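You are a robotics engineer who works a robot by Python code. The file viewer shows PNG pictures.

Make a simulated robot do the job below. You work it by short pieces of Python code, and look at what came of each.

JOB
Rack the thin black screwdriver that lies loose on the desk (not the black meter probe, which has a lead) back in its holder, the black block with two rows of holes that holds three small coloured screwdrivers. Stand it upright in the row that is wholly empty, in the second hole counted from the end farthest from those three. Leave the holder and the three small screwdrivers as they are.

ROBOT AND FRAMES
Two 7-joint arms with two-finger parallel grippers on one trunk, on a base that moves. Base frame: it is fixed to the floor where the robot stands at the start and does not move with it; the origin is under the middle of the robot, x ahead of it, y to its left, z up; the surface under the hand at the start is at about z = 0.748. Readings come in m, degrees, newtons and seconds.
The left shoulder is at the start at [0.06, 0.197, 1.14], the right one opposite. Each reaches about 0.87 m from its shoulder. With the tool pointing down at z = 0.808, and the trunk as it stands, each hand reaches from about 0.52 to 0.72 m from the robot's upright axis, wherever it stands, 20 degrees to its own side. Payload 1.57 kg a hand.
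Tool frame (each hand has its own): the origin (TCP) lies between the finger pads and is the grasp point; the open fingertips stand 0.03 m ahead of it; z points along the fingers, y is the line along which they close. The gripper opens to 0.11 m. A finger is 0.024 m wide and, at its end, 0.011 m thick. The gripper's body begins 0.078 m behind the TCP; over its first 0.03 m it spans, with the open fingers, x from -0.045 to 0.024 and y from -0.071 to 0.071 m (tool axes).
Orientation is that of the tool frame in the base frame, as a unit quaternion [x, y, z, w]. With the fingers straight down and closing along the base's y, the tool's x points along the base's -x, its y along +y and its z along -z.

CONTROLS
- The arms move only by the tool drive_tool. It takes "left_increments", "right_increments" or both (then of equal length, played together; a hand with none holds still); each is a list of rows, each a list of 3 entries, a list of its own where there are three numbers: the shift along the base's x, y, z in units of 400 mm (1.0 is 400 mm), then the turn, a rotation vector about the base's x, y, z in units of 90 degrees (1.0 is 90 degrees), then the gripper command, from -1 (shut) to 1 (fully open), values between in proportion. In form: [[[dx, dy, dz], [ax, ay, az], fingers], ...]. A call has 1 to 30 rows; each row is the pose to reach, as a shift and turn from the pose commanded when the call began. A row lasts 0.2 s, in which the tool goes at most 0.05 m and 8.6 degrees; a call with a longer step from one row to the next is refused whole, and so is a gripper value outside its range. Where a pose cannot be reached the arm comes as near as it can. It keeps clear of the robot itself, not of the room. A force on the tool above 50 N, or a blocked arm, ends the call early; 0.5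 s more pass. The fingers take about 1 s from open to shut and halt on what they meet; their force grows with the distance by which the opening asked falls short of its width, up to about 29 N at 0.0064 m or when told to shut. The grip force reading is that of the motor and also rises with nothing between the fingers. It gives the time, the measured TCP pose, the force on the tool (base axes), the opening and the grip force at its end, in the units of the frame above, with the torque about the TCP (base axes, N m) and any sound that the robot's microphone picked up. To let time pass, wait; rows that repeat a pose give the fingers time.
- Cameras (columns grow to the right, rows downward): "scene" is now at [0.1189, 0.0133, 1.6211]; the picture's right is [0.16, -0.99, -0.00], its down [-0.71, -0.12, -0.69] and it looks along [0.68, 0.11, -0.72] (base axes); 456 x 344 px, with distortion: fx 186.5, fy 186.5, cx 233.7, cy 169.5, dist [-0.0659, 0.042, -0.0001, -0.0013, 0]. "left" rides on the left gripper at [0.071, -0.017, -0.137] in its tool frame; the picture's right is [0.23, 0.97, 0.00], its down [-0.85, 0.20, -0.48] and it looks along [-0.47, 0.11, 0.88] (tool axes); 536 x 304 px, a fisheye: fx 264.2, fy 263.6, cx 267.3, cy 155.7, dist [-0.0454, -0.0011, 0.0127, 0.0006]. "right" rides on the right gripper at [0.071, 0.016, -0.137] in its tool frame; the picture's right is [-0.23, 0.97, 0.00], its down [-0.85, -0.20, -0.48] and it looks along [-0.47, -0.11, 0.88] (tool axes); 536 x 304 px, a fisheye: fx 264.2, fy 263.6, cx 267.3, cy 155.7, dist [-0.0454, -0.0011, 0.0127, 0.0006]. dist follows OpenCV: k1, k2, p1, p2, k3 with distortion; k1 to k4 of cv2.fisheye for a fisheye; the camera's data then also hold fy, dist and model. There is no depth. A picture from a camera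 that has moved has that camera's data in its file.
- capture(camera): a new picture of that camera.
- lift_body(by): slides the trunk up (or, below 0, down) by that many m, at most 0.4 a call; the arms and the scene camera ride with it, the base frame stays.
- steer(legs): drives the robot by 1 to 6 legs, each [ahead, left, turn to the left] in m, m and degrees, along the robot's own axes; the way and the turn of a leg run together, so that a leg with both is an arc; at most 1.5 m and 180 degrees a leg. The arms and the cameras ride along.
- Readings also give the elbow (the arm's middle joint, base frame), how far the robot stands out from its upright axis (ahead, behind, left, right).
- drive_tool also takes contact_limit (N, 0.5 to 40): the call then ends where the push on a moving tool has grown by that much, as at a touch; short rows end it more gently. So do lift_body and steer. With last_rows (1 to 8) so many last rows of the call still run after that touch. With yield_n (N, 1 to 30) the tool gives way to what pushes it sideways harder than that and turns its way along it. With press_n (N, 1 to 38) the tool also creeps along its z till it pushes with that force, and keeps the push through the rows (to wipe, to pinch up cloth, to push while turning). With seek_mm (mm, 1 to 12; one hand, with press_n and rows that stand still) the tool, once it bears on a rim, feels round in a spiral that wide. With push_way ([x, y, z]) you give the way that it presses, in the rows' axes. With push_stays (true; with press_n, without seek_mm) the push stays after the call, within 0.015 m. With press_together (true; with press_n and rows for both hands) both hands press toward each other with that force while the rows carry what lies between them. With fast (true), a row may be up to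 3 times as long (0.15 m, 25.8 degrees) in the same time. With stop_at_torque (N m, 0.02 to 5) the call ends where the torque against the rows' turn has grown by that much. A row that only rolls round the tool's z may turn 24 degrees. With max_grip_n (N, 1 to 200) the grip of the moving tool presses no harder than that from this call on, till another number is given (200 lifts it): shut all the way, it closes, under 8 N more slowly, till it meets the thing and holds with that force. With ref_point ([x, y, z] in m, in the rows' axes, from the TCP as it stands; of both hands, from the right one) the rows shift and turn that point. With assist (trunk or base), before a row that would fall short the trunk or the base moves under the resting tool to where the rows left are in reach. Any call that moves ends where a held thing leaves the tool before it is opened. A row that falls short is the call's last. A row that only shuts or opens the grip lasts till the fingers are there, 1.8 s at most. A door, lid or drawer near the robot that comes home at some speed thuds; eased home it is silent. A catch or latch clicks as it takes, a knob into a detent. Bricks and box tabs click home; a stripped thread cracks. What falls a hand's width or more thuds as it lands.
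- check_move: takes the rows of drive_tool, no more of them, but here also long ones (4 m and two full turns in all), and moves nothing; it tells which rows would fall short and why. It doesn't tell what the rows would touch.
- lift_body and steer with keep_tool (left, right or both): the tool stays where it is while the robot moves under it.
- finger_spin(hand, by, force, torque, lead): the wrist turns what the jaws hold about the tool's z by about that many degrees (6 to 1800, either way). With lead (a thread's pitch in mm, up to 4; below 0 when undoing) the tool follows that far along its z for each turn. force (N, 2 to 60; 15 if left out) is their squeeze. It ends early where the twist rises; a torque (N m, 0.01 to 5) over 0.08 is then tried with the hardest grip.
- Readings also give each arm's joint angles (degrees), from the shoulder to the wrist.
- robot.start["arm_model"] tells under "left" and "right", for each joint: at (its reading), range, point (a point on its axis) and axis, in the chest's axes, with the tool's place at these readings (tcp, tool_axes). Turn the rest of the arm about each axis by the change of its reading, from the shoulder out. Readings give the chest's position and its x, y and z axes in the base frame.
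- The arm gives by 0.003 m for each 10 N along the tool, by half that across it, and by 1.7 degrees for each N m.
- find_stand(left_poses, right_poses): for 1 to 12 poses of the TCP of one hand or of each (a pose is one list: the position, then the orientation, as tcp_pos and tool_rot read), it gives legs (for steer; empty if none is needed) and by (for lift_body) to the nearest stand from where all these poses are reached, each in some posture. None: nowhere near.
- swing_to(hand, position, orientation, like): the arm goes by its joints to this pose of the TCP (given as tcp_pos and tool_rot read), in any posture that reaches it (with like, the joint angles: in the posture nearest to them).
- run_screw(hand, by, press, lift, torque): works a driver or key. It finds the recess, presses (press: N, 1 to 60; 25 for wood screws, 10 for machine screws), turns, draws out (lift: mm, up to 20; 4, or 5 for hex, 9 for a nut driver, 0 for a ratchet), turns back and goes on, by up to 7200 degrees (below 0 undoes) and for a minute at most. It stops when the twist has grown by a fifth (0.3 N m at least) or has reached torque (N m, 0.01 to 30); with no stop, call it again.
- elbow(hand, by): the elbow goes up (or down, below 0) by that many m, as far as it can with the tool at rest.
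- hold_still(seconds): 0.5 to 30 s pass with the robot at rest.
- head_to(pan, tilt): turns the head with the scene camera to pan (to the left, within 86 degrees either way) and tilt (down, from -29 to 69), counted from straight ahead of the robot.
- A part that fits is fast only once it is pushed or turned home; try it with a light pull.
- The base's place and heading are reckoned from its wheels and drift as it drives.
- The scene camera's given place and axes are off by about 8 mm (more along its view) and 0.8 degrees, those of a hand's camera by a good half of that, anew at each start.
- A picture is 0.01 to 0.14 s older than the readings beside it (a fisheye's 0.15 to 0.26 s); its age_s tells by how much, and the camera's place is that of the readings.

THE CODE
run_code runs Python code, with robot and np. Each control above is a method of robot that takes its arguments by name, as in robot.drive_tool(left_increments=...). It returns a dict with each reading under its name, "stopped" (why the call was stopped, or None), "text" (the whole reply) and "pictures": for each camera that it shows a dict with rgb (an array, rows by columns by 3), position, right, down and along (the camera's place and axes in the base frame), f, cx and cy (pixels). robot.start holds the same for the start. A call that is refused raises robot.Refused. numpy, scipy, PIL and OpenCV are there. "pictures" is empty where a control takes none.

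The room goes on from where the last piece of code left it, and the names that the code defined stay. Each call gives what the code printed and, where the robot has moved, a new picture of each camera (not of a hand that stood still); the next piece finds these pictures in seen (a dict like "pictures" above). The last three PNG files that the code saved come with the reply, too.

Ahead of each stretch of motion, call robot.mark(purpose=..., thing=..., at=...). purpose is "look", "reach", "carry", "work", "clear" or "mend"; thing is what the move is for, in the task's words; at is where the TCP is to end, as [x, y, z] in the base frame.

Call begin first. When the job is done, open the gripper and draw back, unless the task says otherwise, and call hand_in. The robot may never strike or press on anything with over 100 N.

Request:
begin()

```text
The code runs in /workdir/runs/start0.
time_s: 0.0
left_tcp_pos: [0.366, 0.1076, 0.9923]
left_tool_rot: [0.0, 1.0, 0.001, 0.0]
left_force: [-0.8, -0.5, -0.6]
left_torque: [0.01, 0.02, -0.03]
left_gripper_width: 0.1101
left_grip_force: 0.1
left_joint angles: [-17.1, 8.9, -0.8, 129.0, 0.2, 42.1, 16.2]
left_elbow: [0.14, 0.1721, 1.4395]
right_tcp_pos: [0.3639, -0.2631, 1.0356]
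right_tool_rot: [0.0, 1.0, -0.001, 0.0]
right_force: [0.7, -1.2, -0.3]
right_torque: [-0.01, -0.01, 0.0]
right_gripper_width: 0.1101
right_grip_force: 0.1
right_joint angles: [12.5, 2.5, 0.0, 127.2, 0.0, 50.2, -12.5]
right_elbow: [0.106, -0.2067, 1.4511]
trunk travel left (down, up): [-0.635, 0.355]
robot x, y, heading: [0.0008, -0.0013, -0.1]
stands out: [0.417, 0.313, 0.302, 0.336]
chest position: [0.0007, -0.0003, 1.1394]
chest axes: [[1.0, 0.0, -0.0015], [0.0, 1.0, 0.0005], [0.0015, -0.0005, 1.0]]
head pan, tilt: [9.2, 46.1]
at 0 s; pictures: scene, right, left
```

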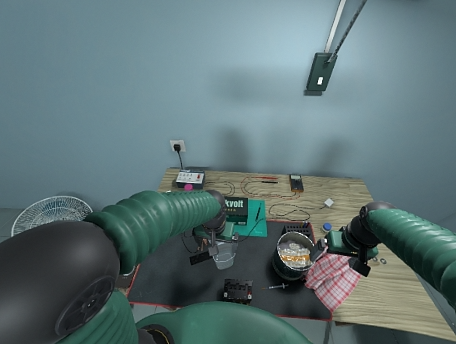

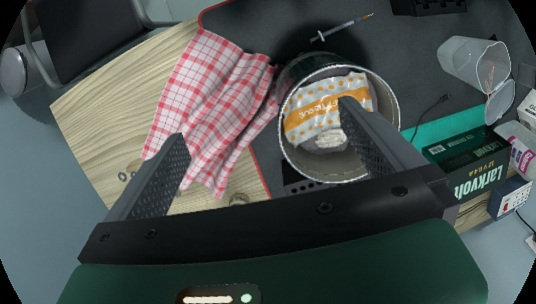

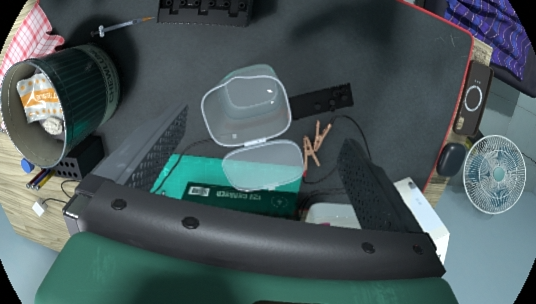

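```python
from PIL import Image
import cv2
print(robot.start.keys())
P=robot.start['pictures']
for k,p in P.items():
    print(k,{a:b for a,b in p.items() if a!='rgb'})
def up(p,name,box=None,s=3):
    im=Image.fromarray(p['rgb'] if isinstance(p,dict) else p)
    if box: im=im.crop(box)
    im=im.resize((int(im.width*s),int(im.height*s)),Image.BICUBIC)
    im.save(name)
up(P['scene'],'s.png',(130,150,400,344),5)
up(P['left'],'l.png',None,3)
up(P['right'],'r.png',None,3)
print(robot.start['arm_model'])
```

```text
dict_keys(['stopped', 'text', 'time_s', 'left_tcp_pos', 'left_tool_rot', 'left_force', 'left_torque', 'left_gripper_width', 'left_grip_force', 'left_joint angles', 'left_elbow', 'right_tcp_pos', 'right_tool_rot', 'right_force', 'right_torque', 'right_gripper_width', 'right_grip_force', 'right_joint angles', 'right_elbow', 'trunk travel left (down, up)', 'robot x, y, heading', 'stands out', 'chest position', 'chest axes', 'head pan, tilt', 'pictures', 'arm_model'])
scene {'position': array([0.1189, 0.0133, 1.6211]), 'right': array([ 1.604e-01, -9.870e-01, -7.000e-04]), 'down': array([-0.7118, -0.1152, -0.6929]), 'along': array([ 0.6838,  0.1117, -0.7211]), 'f': 186.5, 'cx': 233.7, 'cy': 169.5, 'fy': 186.5, 'dist': array([-0.0659,  0.042 , -0.0001, -0.0013,  0.    ]), 'model': 'radial', 'age_s': 0.033}
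right {'position': array([ 0.2934, -0.2485,  1.172 ]), 'right': array([0.2276, 0.9737, 0.0017]), 'down': array([ 0.8557, -0.2008,  0.4768]), 'along': array([ 0.4646, -0.107 , -0.8791]), 'f': 264.2, 'cx': 267.3, 'cy': 155.7, 'fy': 263.6, 'dist': array([-0.0454, -0.0011,  0.0127,  0.0006]), 'model': 'fisheye', 'age_s': 0.2}
left {'position': array([0.2946, 0.0906, 1.1291]), 'right': array([-0.2281,  0.9737, -0.    ]), 'down': array([0.855 , 0.2003, 0.4783]), 'along': array([ 0.4657,  0.109 , -0.8782]), 'f': 264.2, 'cx': 267.3, 'cy': 155.7, 'fy': 263.6, 'dist': array([-0.0454, -0.0011,  0.0127,  0.0006]), 'model': 'fisheye', 'age_s': 0.174}
{'left': {'at': [-17.12, 8.85, -0.83, 129.02, 0.18, 42.11, 16.17], 'range': [[-129.0, 129.0], [-18.0, 155.0], [-147.0, 147.0], [2.0, 147.0], [-164.0, 164.0], [-115.0, 115.0], [-172.0, 172.0]], 'point': [[0.0585, 0.1977, -0.099], [0.0583, 0.1977, 0.001], [0.0719, 0.1936, 0.0931], [0.1372, 0.174, 0.3025], [0.2263, 0.148, 0.2531], [0.3621, 0.1087, 0.0973], [0.3622, 0.1087, 0.0273]], 'axis': [[-0.0015, 0.0005, 1.0], [0.2943, 0.9557, 0.0], [-0.1456, 0.0448, -0.9883], [0.2807, 0.9598, 0.0022], [-0.6454, 0.187, 0.7406], [0.2785, 0.9604, 0.0001], [-0.0019, 0.0004, 1.0]], 'slides': [False, False, False, False, False, False, False], 'tcp': [0.3626, 0.1086, -0.1457], 'tool_axes': [[-1.0, 0.0, -0.0019], [0.0, 1.0, -0.0004], [0.0019, -0.0004, -1.0]]}, 'right': {'at': [12.53, 2.55, 0.0, 127.2, 0.03, 50.23, -12.55], 'range': [[-129.0, 129.0], [-18.0, 155.0], [-147.0, 147.0], [2.0, 147.0], [-164.0, 164.0], [-115.0, 115.0], [-172.0, 172.0]], 'point': [[0.0585, -0.1967, -0.0989], [0.0583, -0.1967, 0.0011], [0.0622, -0.1975, 0.0942], [0.106, -0.2072, 0.31], [0.2025, -0.2286, 0.2741], [0.3606, -0.2638, 0.1398], [0.3607, -0.2638, 0.0698]], 'axis': [[0.0015,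 -0.0005, -1.0], [0.2169, 0.9762, -0.0001], [0.0419, -0.0092, 0.9991], [0.2169, 0.9762, -0.0001], [0.7515, -0.1671, -0.6382], [0.2172, 0.9761, 0.0002], [0.002, -0.0002, -1.0]], 'slides': [False, False, False, False, False, False, False], 'tcp': [0.3611, -0.2639, -0.1032], 'tool_axes': [[-1.0, 0.0, -0.002], [0.0, 1.0, -0.0002], [0.002, -0.0002, -1.0]]}}
at 0 s; pictures: s.png, l.png, r.png
```

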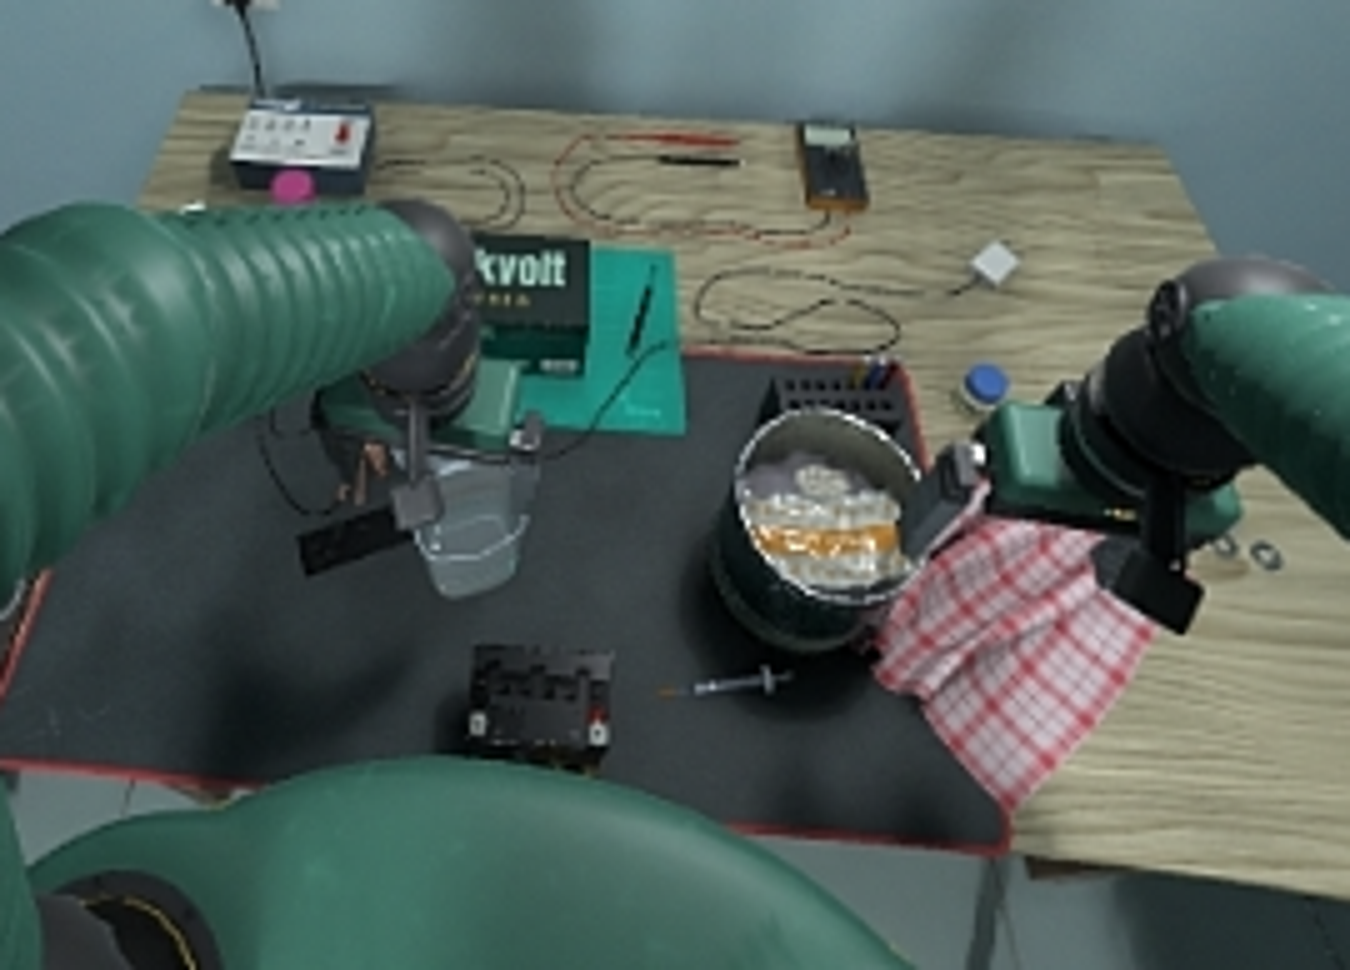

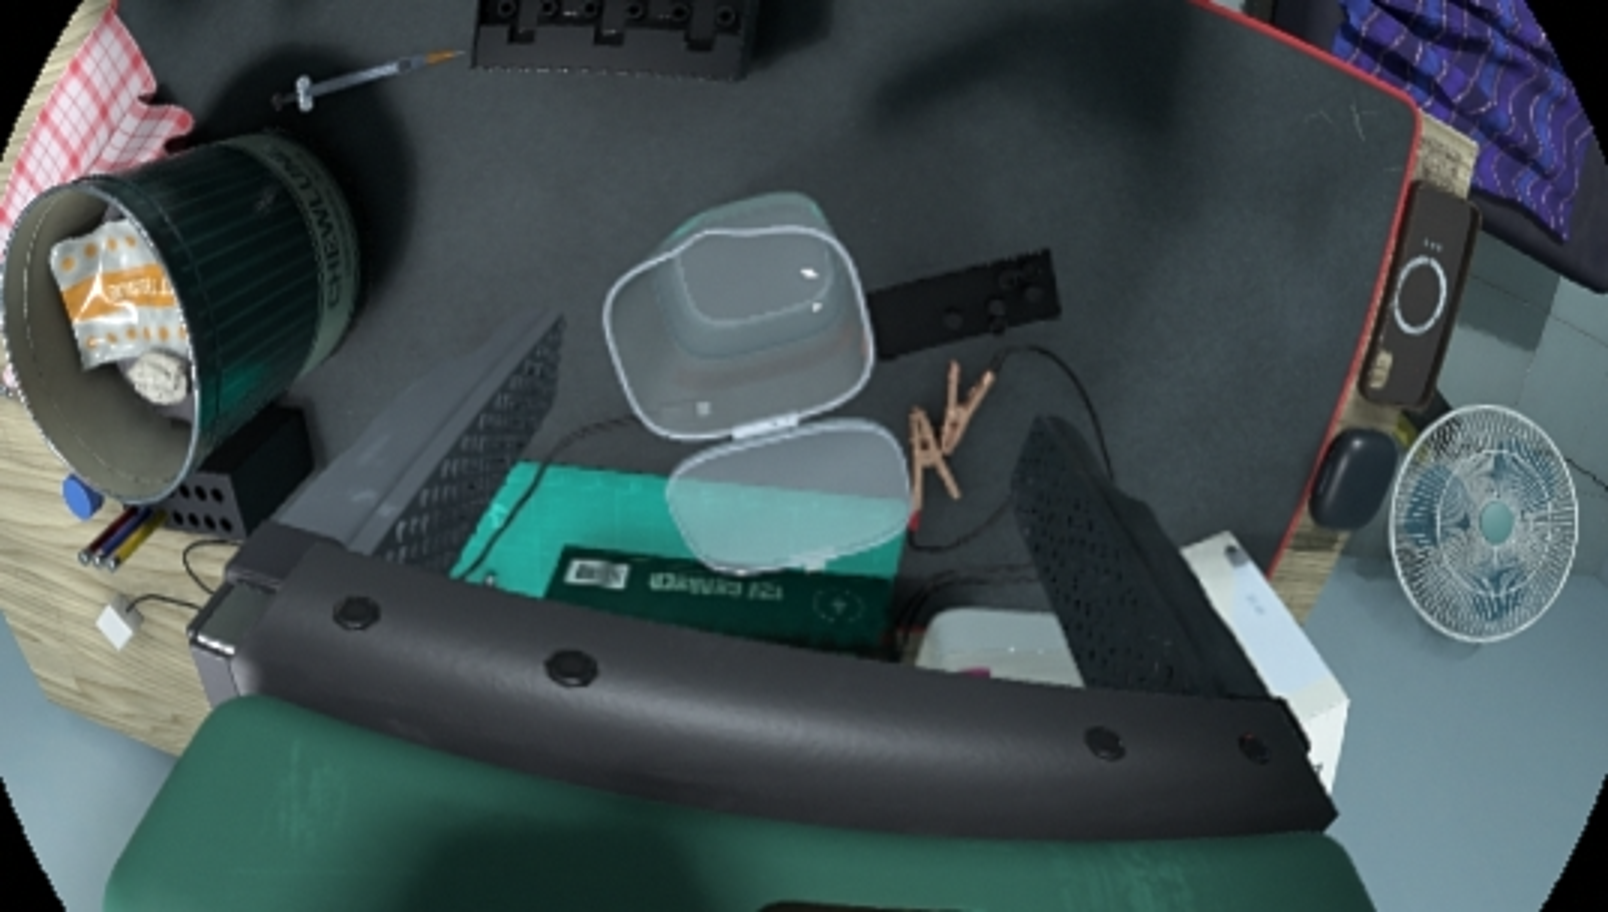

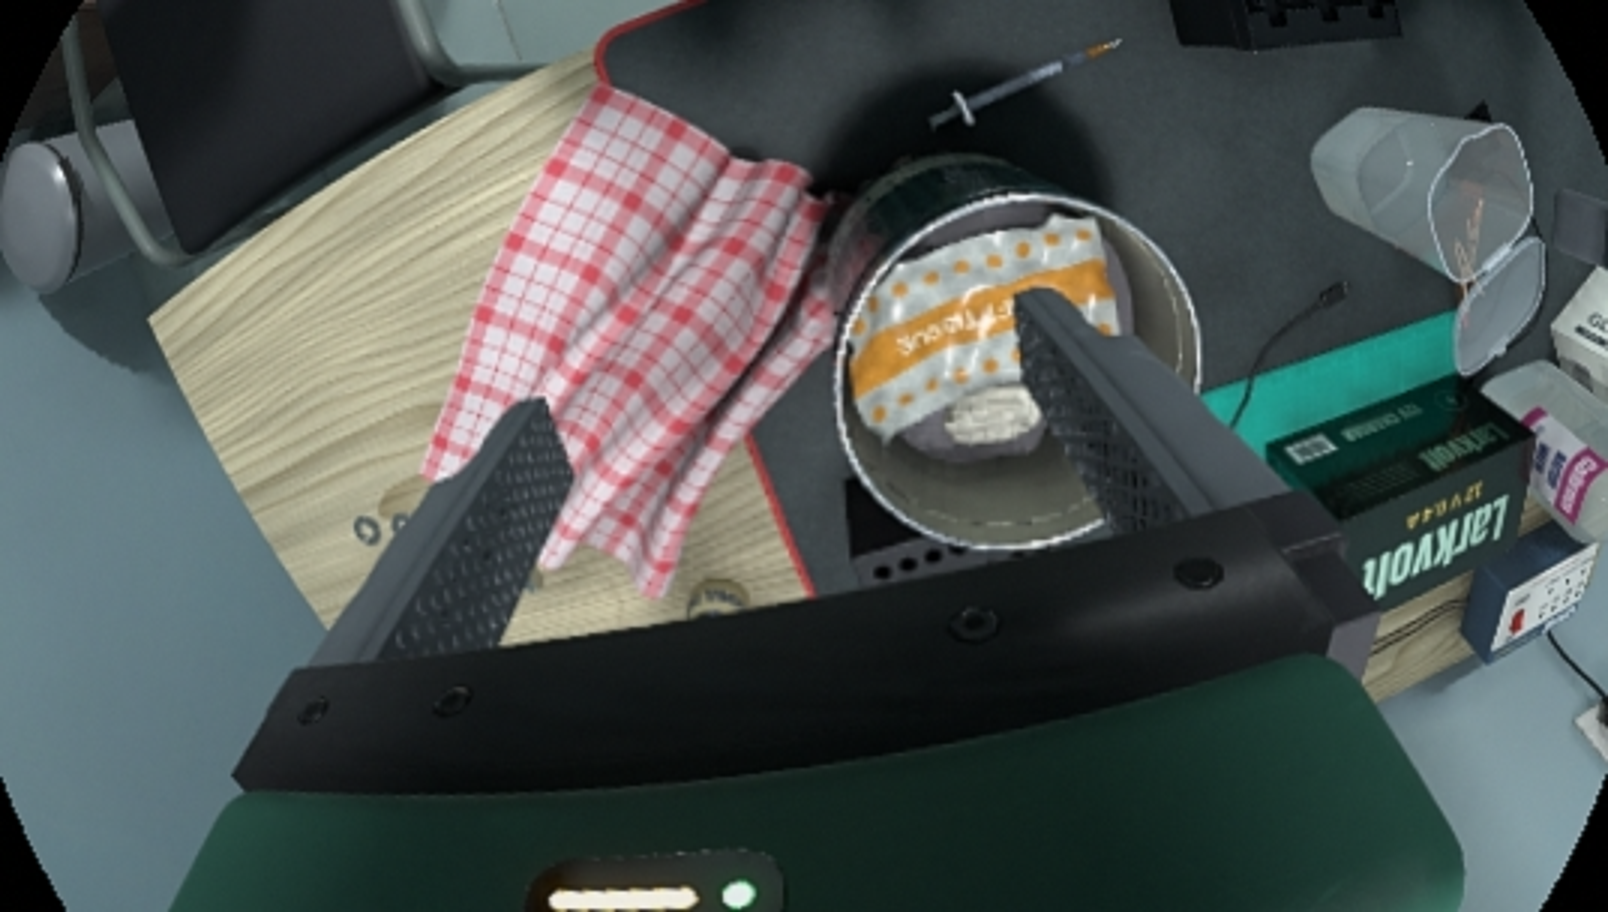

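```python
from scipy.spatial.transform import Rotation as R
from scipy.optimize import least_squares
np.set_printoptions(precision=4,suppress=True)
def K(p): return np.array([[p['f'],0,p['cx']],[0,p.get('fy',p['f']),p['cy']],[0,0,1.]])
def RC(p): return np.array([p['right'],p['down'],p['along']]).T
def ray(p,uv):
    pts=np.array(uv,float).reshape(-1,1,2)
    if p['model']=='fisheye': n=cv2.fisheye.undistortPoints(pts,K(p),np.array(p['dist'],float))
    else: n=cv2.undistortPoints(pts,K(p),np.array(p['dist'],float))
    n=n.reshape(-1,2); d=np.c_[n,np.ones(len(n))]@RC(p).T
    d/=np.linalg.norm(d,axis=1)[:,None]
    return d[0] if np.ndim(uv)==1 else d
def onz(p,uv,z):
    d=ray(p,uv); o=np.array(p['position'])
    return o+d*((z-o[2])/d[...,2:3])
def proj(p,X):
    X=np.array(X,float); one=X.ndim==1
    Xc=(X.reshape(-1,3)-p['position'])@RC(p)
    if p['model']=='fisheye':
        r=np.hypot(Xc[:,0],Xc[:,1])+1e-12; th=np.arctan2(r,Xc[:,2]); k=p['dist']
        td=th*(1+k[0]*th**2+k[1]*th**4+k[2]*th**6+k[3]*th**8)
        uv=np.c_[p['f']*td*Xc[:,0]/r+p['cx'],p['fy']*td*Xc[:,1]/r+p['cy']]
    else:
        uv=cv2.projectPoints(Xc,np.zeros(3),np.zeros(3),K(p),np.array(p['dist'],float))[0].reshape(-1,2)
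    return uv[0] if one else uv
def tri(obs):
    A=np.zeros((3,3));b=np.zeros(3)
    for p,uv in obs:
        d=ray(p,uv);M=np.eye(3)-np.outer(d,d);A+=M;b+=M@p['position']
    X=np.linalg.solve(A,b)
    return X,[proj(p,X)-uv for p,uv in obs]
def avg(cam,n=8):
    ps=[robot.capture(camera=cam)['pictures'][cam] for i in range(n)]
    p=dict(ps[-1]); a=np.mean([q['rgb'].astype(float) for q in ps],axis=0); p['flt']=a; p['rgb']=a.round().astype(np.uint8); return p
def zoom(p,name,box,s=8,gamma=1.0,marks=None,grid=10):
    from PIL import ImageDraw
    a=p.get('flt',p['rgb']).astype(float)
    a=(255*(a/255)**gamma).clip(0,255).astype(np.uint8)
    im=Image.fromarray(a).crop(box); im=im.resize((int(im.width*s),int(im.height*s)),Image.BICUBIC)
    d=ImageDraw.Draw(im)
    if grid:
        for u in range((box[0]//grid+1)*grid,box[2],grid):
            x=(u-box[0]+.5)*s; d.line([x,0,x,8],fill='yellow'); d.text((x+2,8),str(u),fill='yellow')
        for v in range((box[1]//grid+1)*grid,box[3],grid):
            y=(v-box[1]+.5)*s; d.line([0,y,8,y],fill='yellow'); d.text((10,y-5),str(v),fill='yellow')
    if marks is not None:
        for u,v in np.array(marks).reshape(-1,2):
            x=(u-box[0]+.5)*s;y=(v-box[1]+.5)*s; d.ellipse([x-2,y-2,x+2,y+2],fill='red')
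    im.save(name)
S0=avg('scene',12); L0=avg('left',6); R0=avg('right',6)
zoom(S0,'s.png',(235,190,325,260),16,0.7)
zoom(L0,'l.png',(10,120,190,220),8,0.6)
zoom(R0,'r.png',(260,110,536,230),6,0.6)
for uv in [(255.5,220.5),(260.5,202.5),(247,225),(266.5,236)]: print(uv,onz(S0,uv,0.752))
for uv in [(284,225),(308,227),(310,234)]: print(uv,onz(S0,uv,0.80))
```

```text
(255.5, 220.5) [ 0.602  -0.0212  0.752 ]
(260.5, 202.5) [ 0.7165 -0.0394  0.752 ]
(247, 225) [0.5702 0.0192 0.752 ]
(266.5, 236) [ 0.5271 -0.081   0.752 ]
(284, 225) [ 0.5724 -0.1564  0.8   ]
(308, 227) [ 0.579  -0.2703  0.8   ]
(310, 234) [ 0.5444 -0.276   0.8   ]
at 0 s; pictures: s.png, l.png, r.png
```

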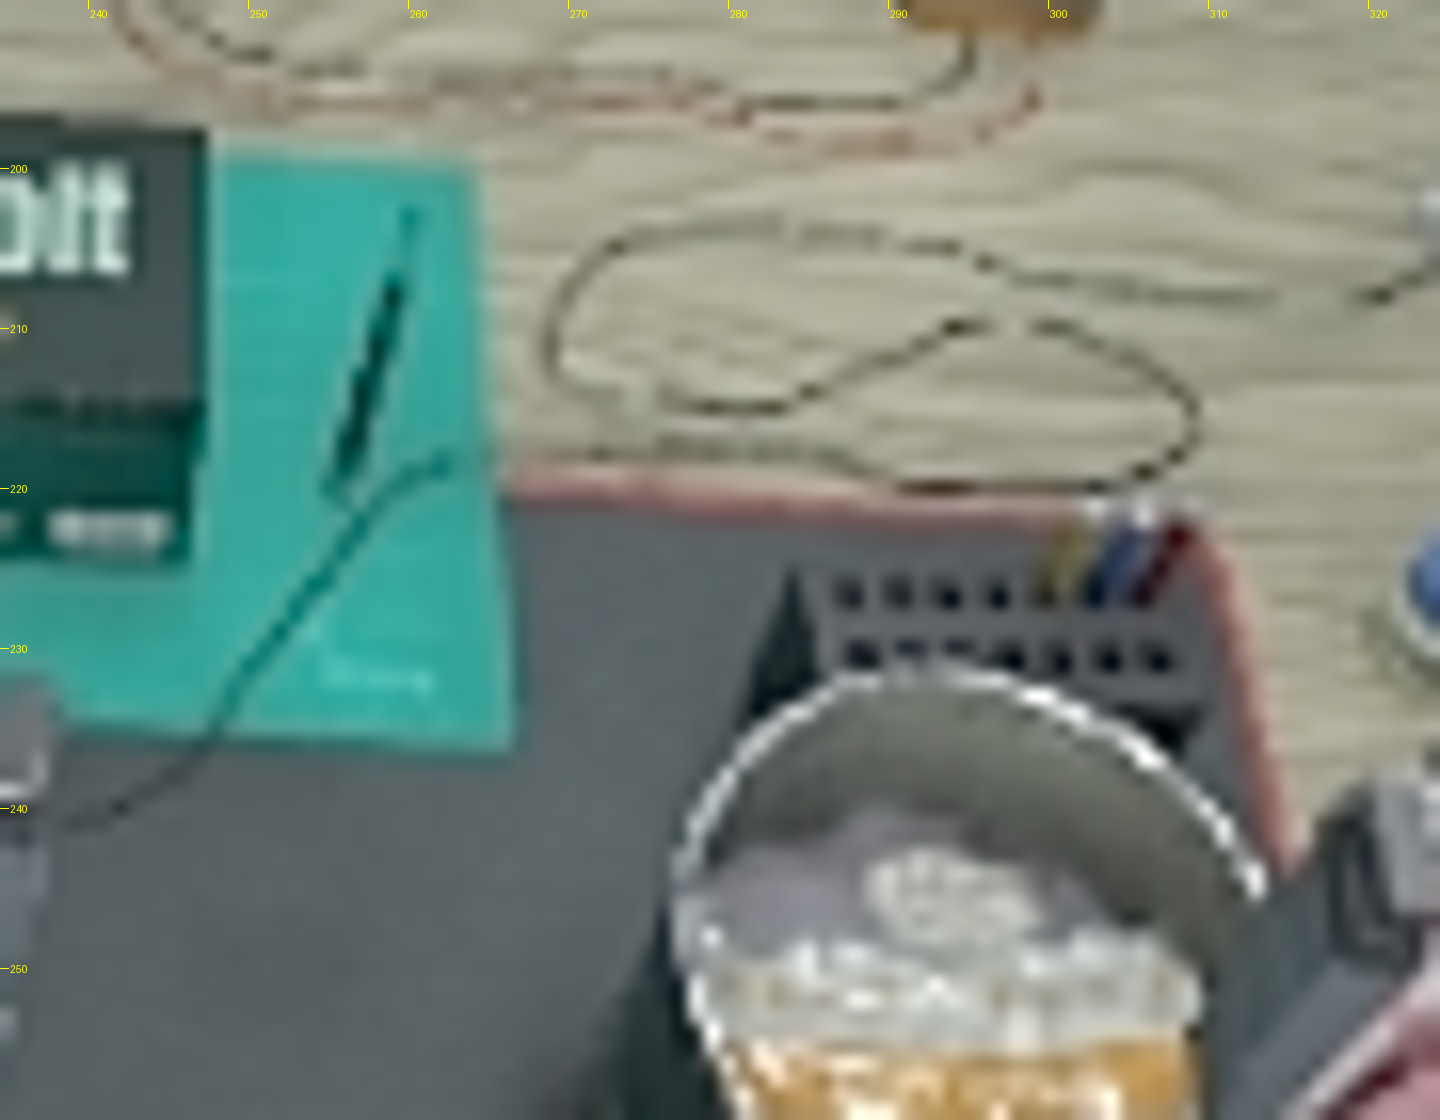

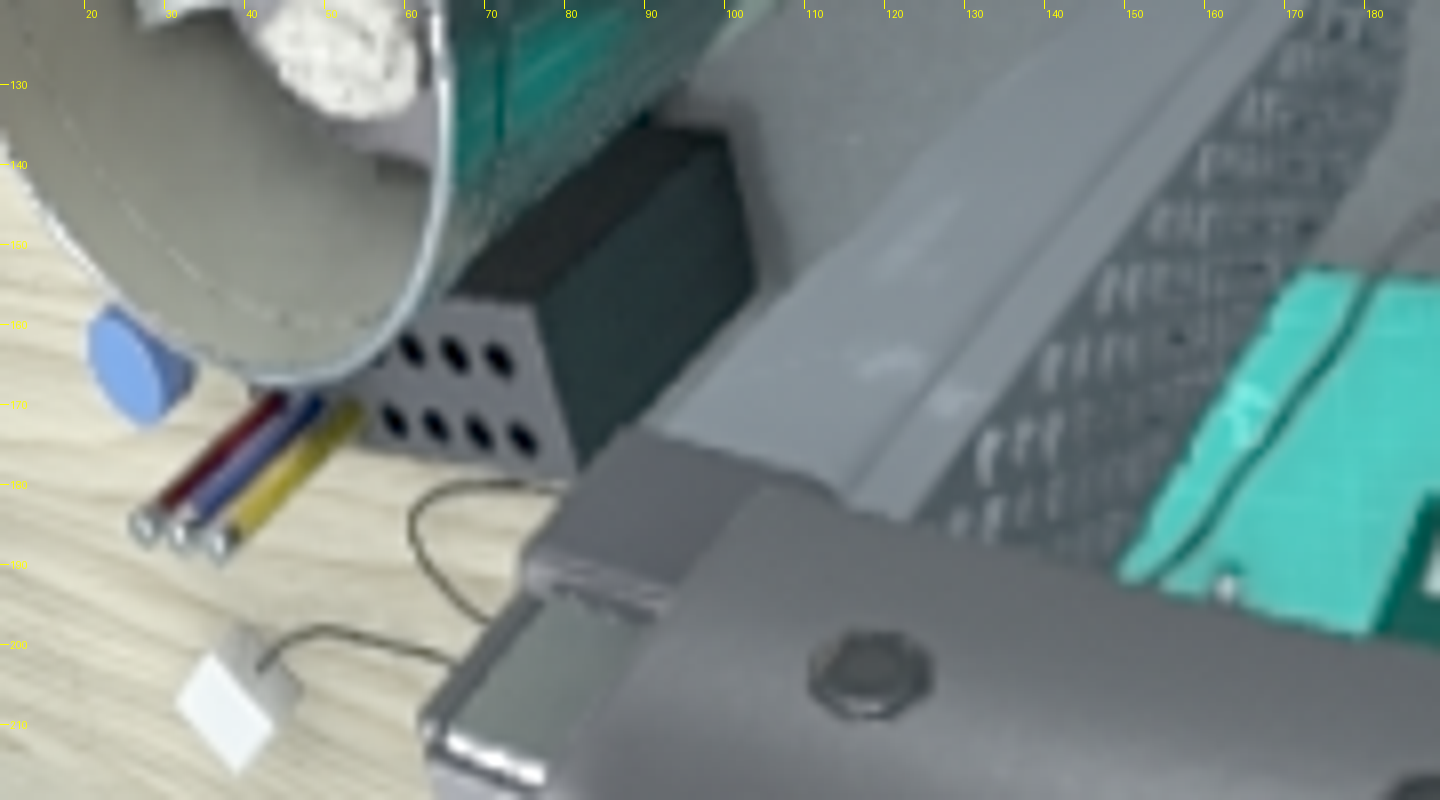

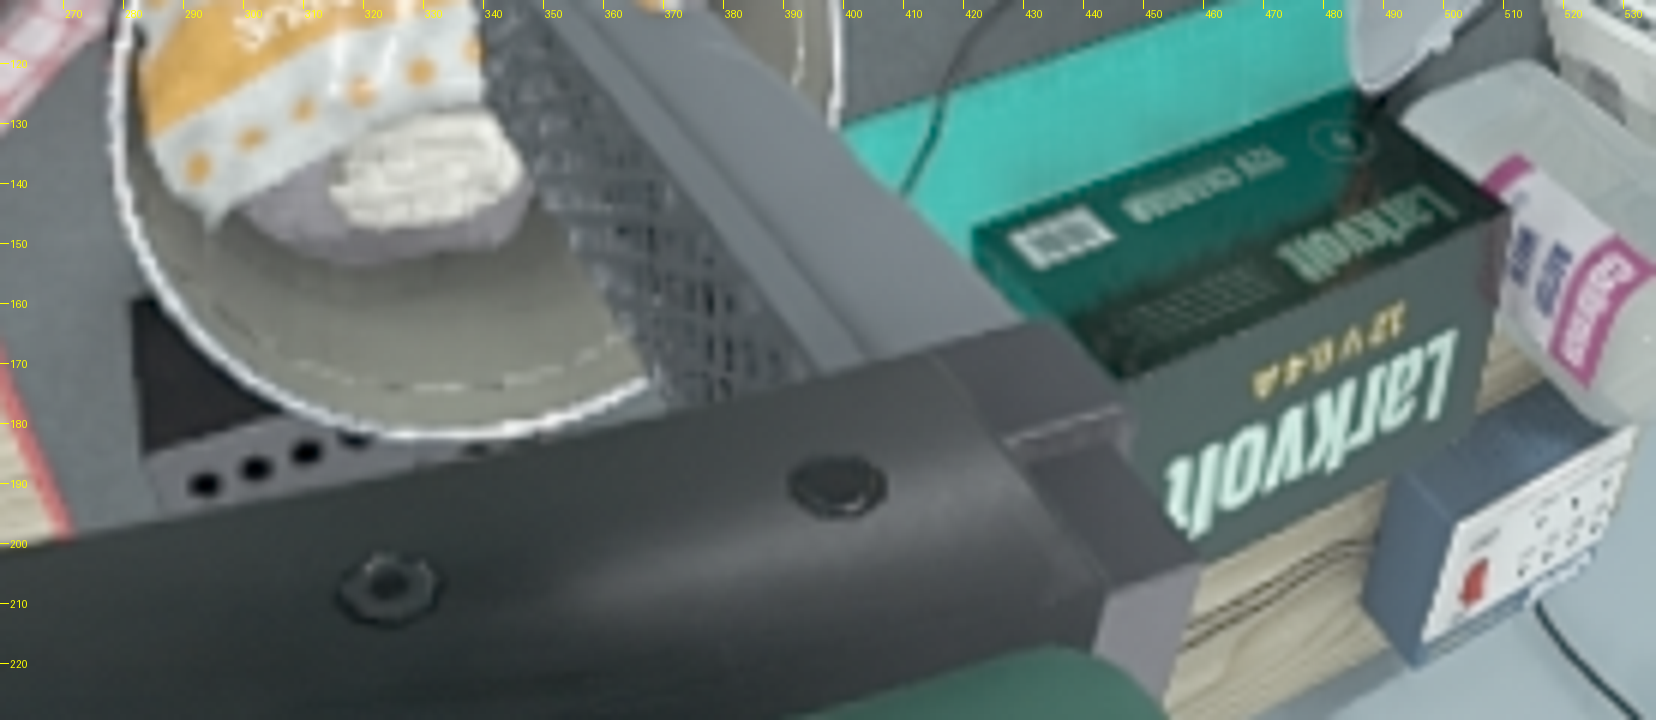

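```python
def T(n,*o):
    X,e=tri(o); print(n,X,[x.round(1) for x in e]); return X
T('n1',(S0,(288.2,230.5)),(L0,(71.8,164.6)))
T('n2',(S0,(291.2,230.5)),(L0,(66.4,163.9)))
T('f1',(S0,(287.5,226.6)),(L0,(74.6,174.4)))
T('f4',(S0,(296.8,226.7)),(L0,(58.6,172.3)))
T('n7',(S0,(306.8,230.8)),(R0,(293.5,190.2)))
T('n5',(S0,(300.8,230.7)),(R0,(310.5,184.8)))
T('ytop',(S0,(303,221)),(L0,(36.5,187.3)))
T('rtop',(S0,(309,221.5)),(L0,(27.5,185.2)))
T('sd end',(S0,(255.4,220.5)),(L0,(162.8,192.6)))
T('box bottom',(S0,(246.3,225)),(L0,(187,181.5)),(R0,(421.5,147.5)))
T('box top near',(S0,(247.5,214.6)),(R0,(446,173)))
T('box top far',(S0,(247.5,197.5)),(R0,(459,203)))
T('mat',(S0,(266.5,236.3)),(L0,(172.3,153)))
T('syr',(S0,(263,288)),(L0,(154,17.5)),(R0,(373,13.5)))
for z in [0.86,0.88,0.9,0.92]:
    print(z,onz(S0,[(277,245),(293,231.5),(313,245),(298,270)],z)[:,:2].round(3).tolist())
    print('  ',onz(R0,[(279,125),(333,182),(399,122),(340,65)],z)[:,:2].round(3).tolist())
    print('  ',onz(L0,[(65,130),(45,167),(1,105),(25,60)],z)[:,:2].round(3).tolist())
```

```text
n1 [ 0.5169 -0.1609  0.8612] [array([-0.2, -0.4]), array([-0.3, -1.2])]
n2 [ 0.5193 -0.174   0.8607] [array([-0.2, -0.4]), array([-0.3, -1.3])]
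f1 [ 0.5346 -0.1584  0.8616] [array([-0.2, -0.3]), array([-0.3, -1. ])]
f4 [ 0.5421 -0.1996  0.8597] [array([-0.2, -0.5]), array([-0.3, -1.4])]
n7 [ 0.5584 -0.2628  0.8067] [array([ 0.4, -0.6]), array([ 0.7, -2. ])]
n5 [ 0.5524 -0.2332  0.81  ] [array([ 0.3, -0.5]), array([ 0.4, -1.8])]
ytop [ 0.5448 -0.2142  0.9082] [array([-0.1, -0.3]), array([-0.2, -0.9])]
rtop [ 0.5469 -0.2389  0.9088] [array([-0.2, -0.5]), array([-0.4, -1.4])]
sd end [ 0.5712 -0.0188  0.8067] [array([0. , 0.1]), array([0.1, 0.2])]
box bottom [0.5706 0.0154 0.7546] [array([ 1.5, -0.2]), array([ 3.1, -2.2]), array([1.6, 1. ])]
box top near [0.579  0.0222 0.8393] [array([ 0. , -0.1]), array([-0. , -0.3])]
box top far [0.6325 0.0352 0.8859] [array([-0.9,  1.8]), array([-0.7,  4.9])]
mat [ 0.6436 -0.0947  0.5339] [array([-1.5, -2.7]), array([-2.8, -6.1])]
syr [ 0.3018 -0.0757  0.7584] [array([-0.2, -0.2]), array([ 0.1, -2.9]), array([0.1, 2.2])]
0.86 [[0.444, -0.114], [0.514, -0.182], [0.466, -0.262], [0.359, -0.194]]
   [[0.418, -0.262], [0.523, -0.203], [0.448, -0.096], [0.357, -0.172]]
   [[0.462, -0.166], [0.544, -0.235], [0.445, -0.342], [0.364, -0.253]]
0.88 [[0.435, -0.111], [0.504, -0.177], [0.457, -0.255], [0.353, -0.188]]
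   [[0.41, -0.261], [0.508, -0.206], [0.438, -0.106], [0.353, -0.177]]
   [[0.45, -0.147], [0.525, -0.21], [0.434, -0.31], [0.358, -0.227]]
0.9 [[0.427, -0.107], [0.493, -0.172], [0.448, -0.247], [0.347, -0.183]]
   [[0.402, -0.26], [0.494, -0.209], [0.428, -0.115], [0.349, -0.182]]
   [[0.437, -0.128], [0.507, -0.186], [0.423, -0.278], [0.353, -0.202]]
0.92 [[0.418, -0.104], [0.483, -0.167], [0.439, -0.24], [0.34, -0.177]]
   [[0.394, -0.259], [0.479, -0.212], [0.418, -0.125], [0.344, -0.187]]
   [[0.425, -0.109], [0.488, -0.162], [0.411, -0.246], [0.348, -0.176]]
at 0 s; pictures: none, as the robot has not moved
```

```python
zoom(S0,'s.png',(180,190,300,310),11,0.7)
zoom(L0,'l.png',(140,50,370,230),7,0.7)
zoom(R0,'r.png',(370,0,536,220),6,0.7)
```

```text
at 0 s; pictures: s.png, l.png, r.png
```

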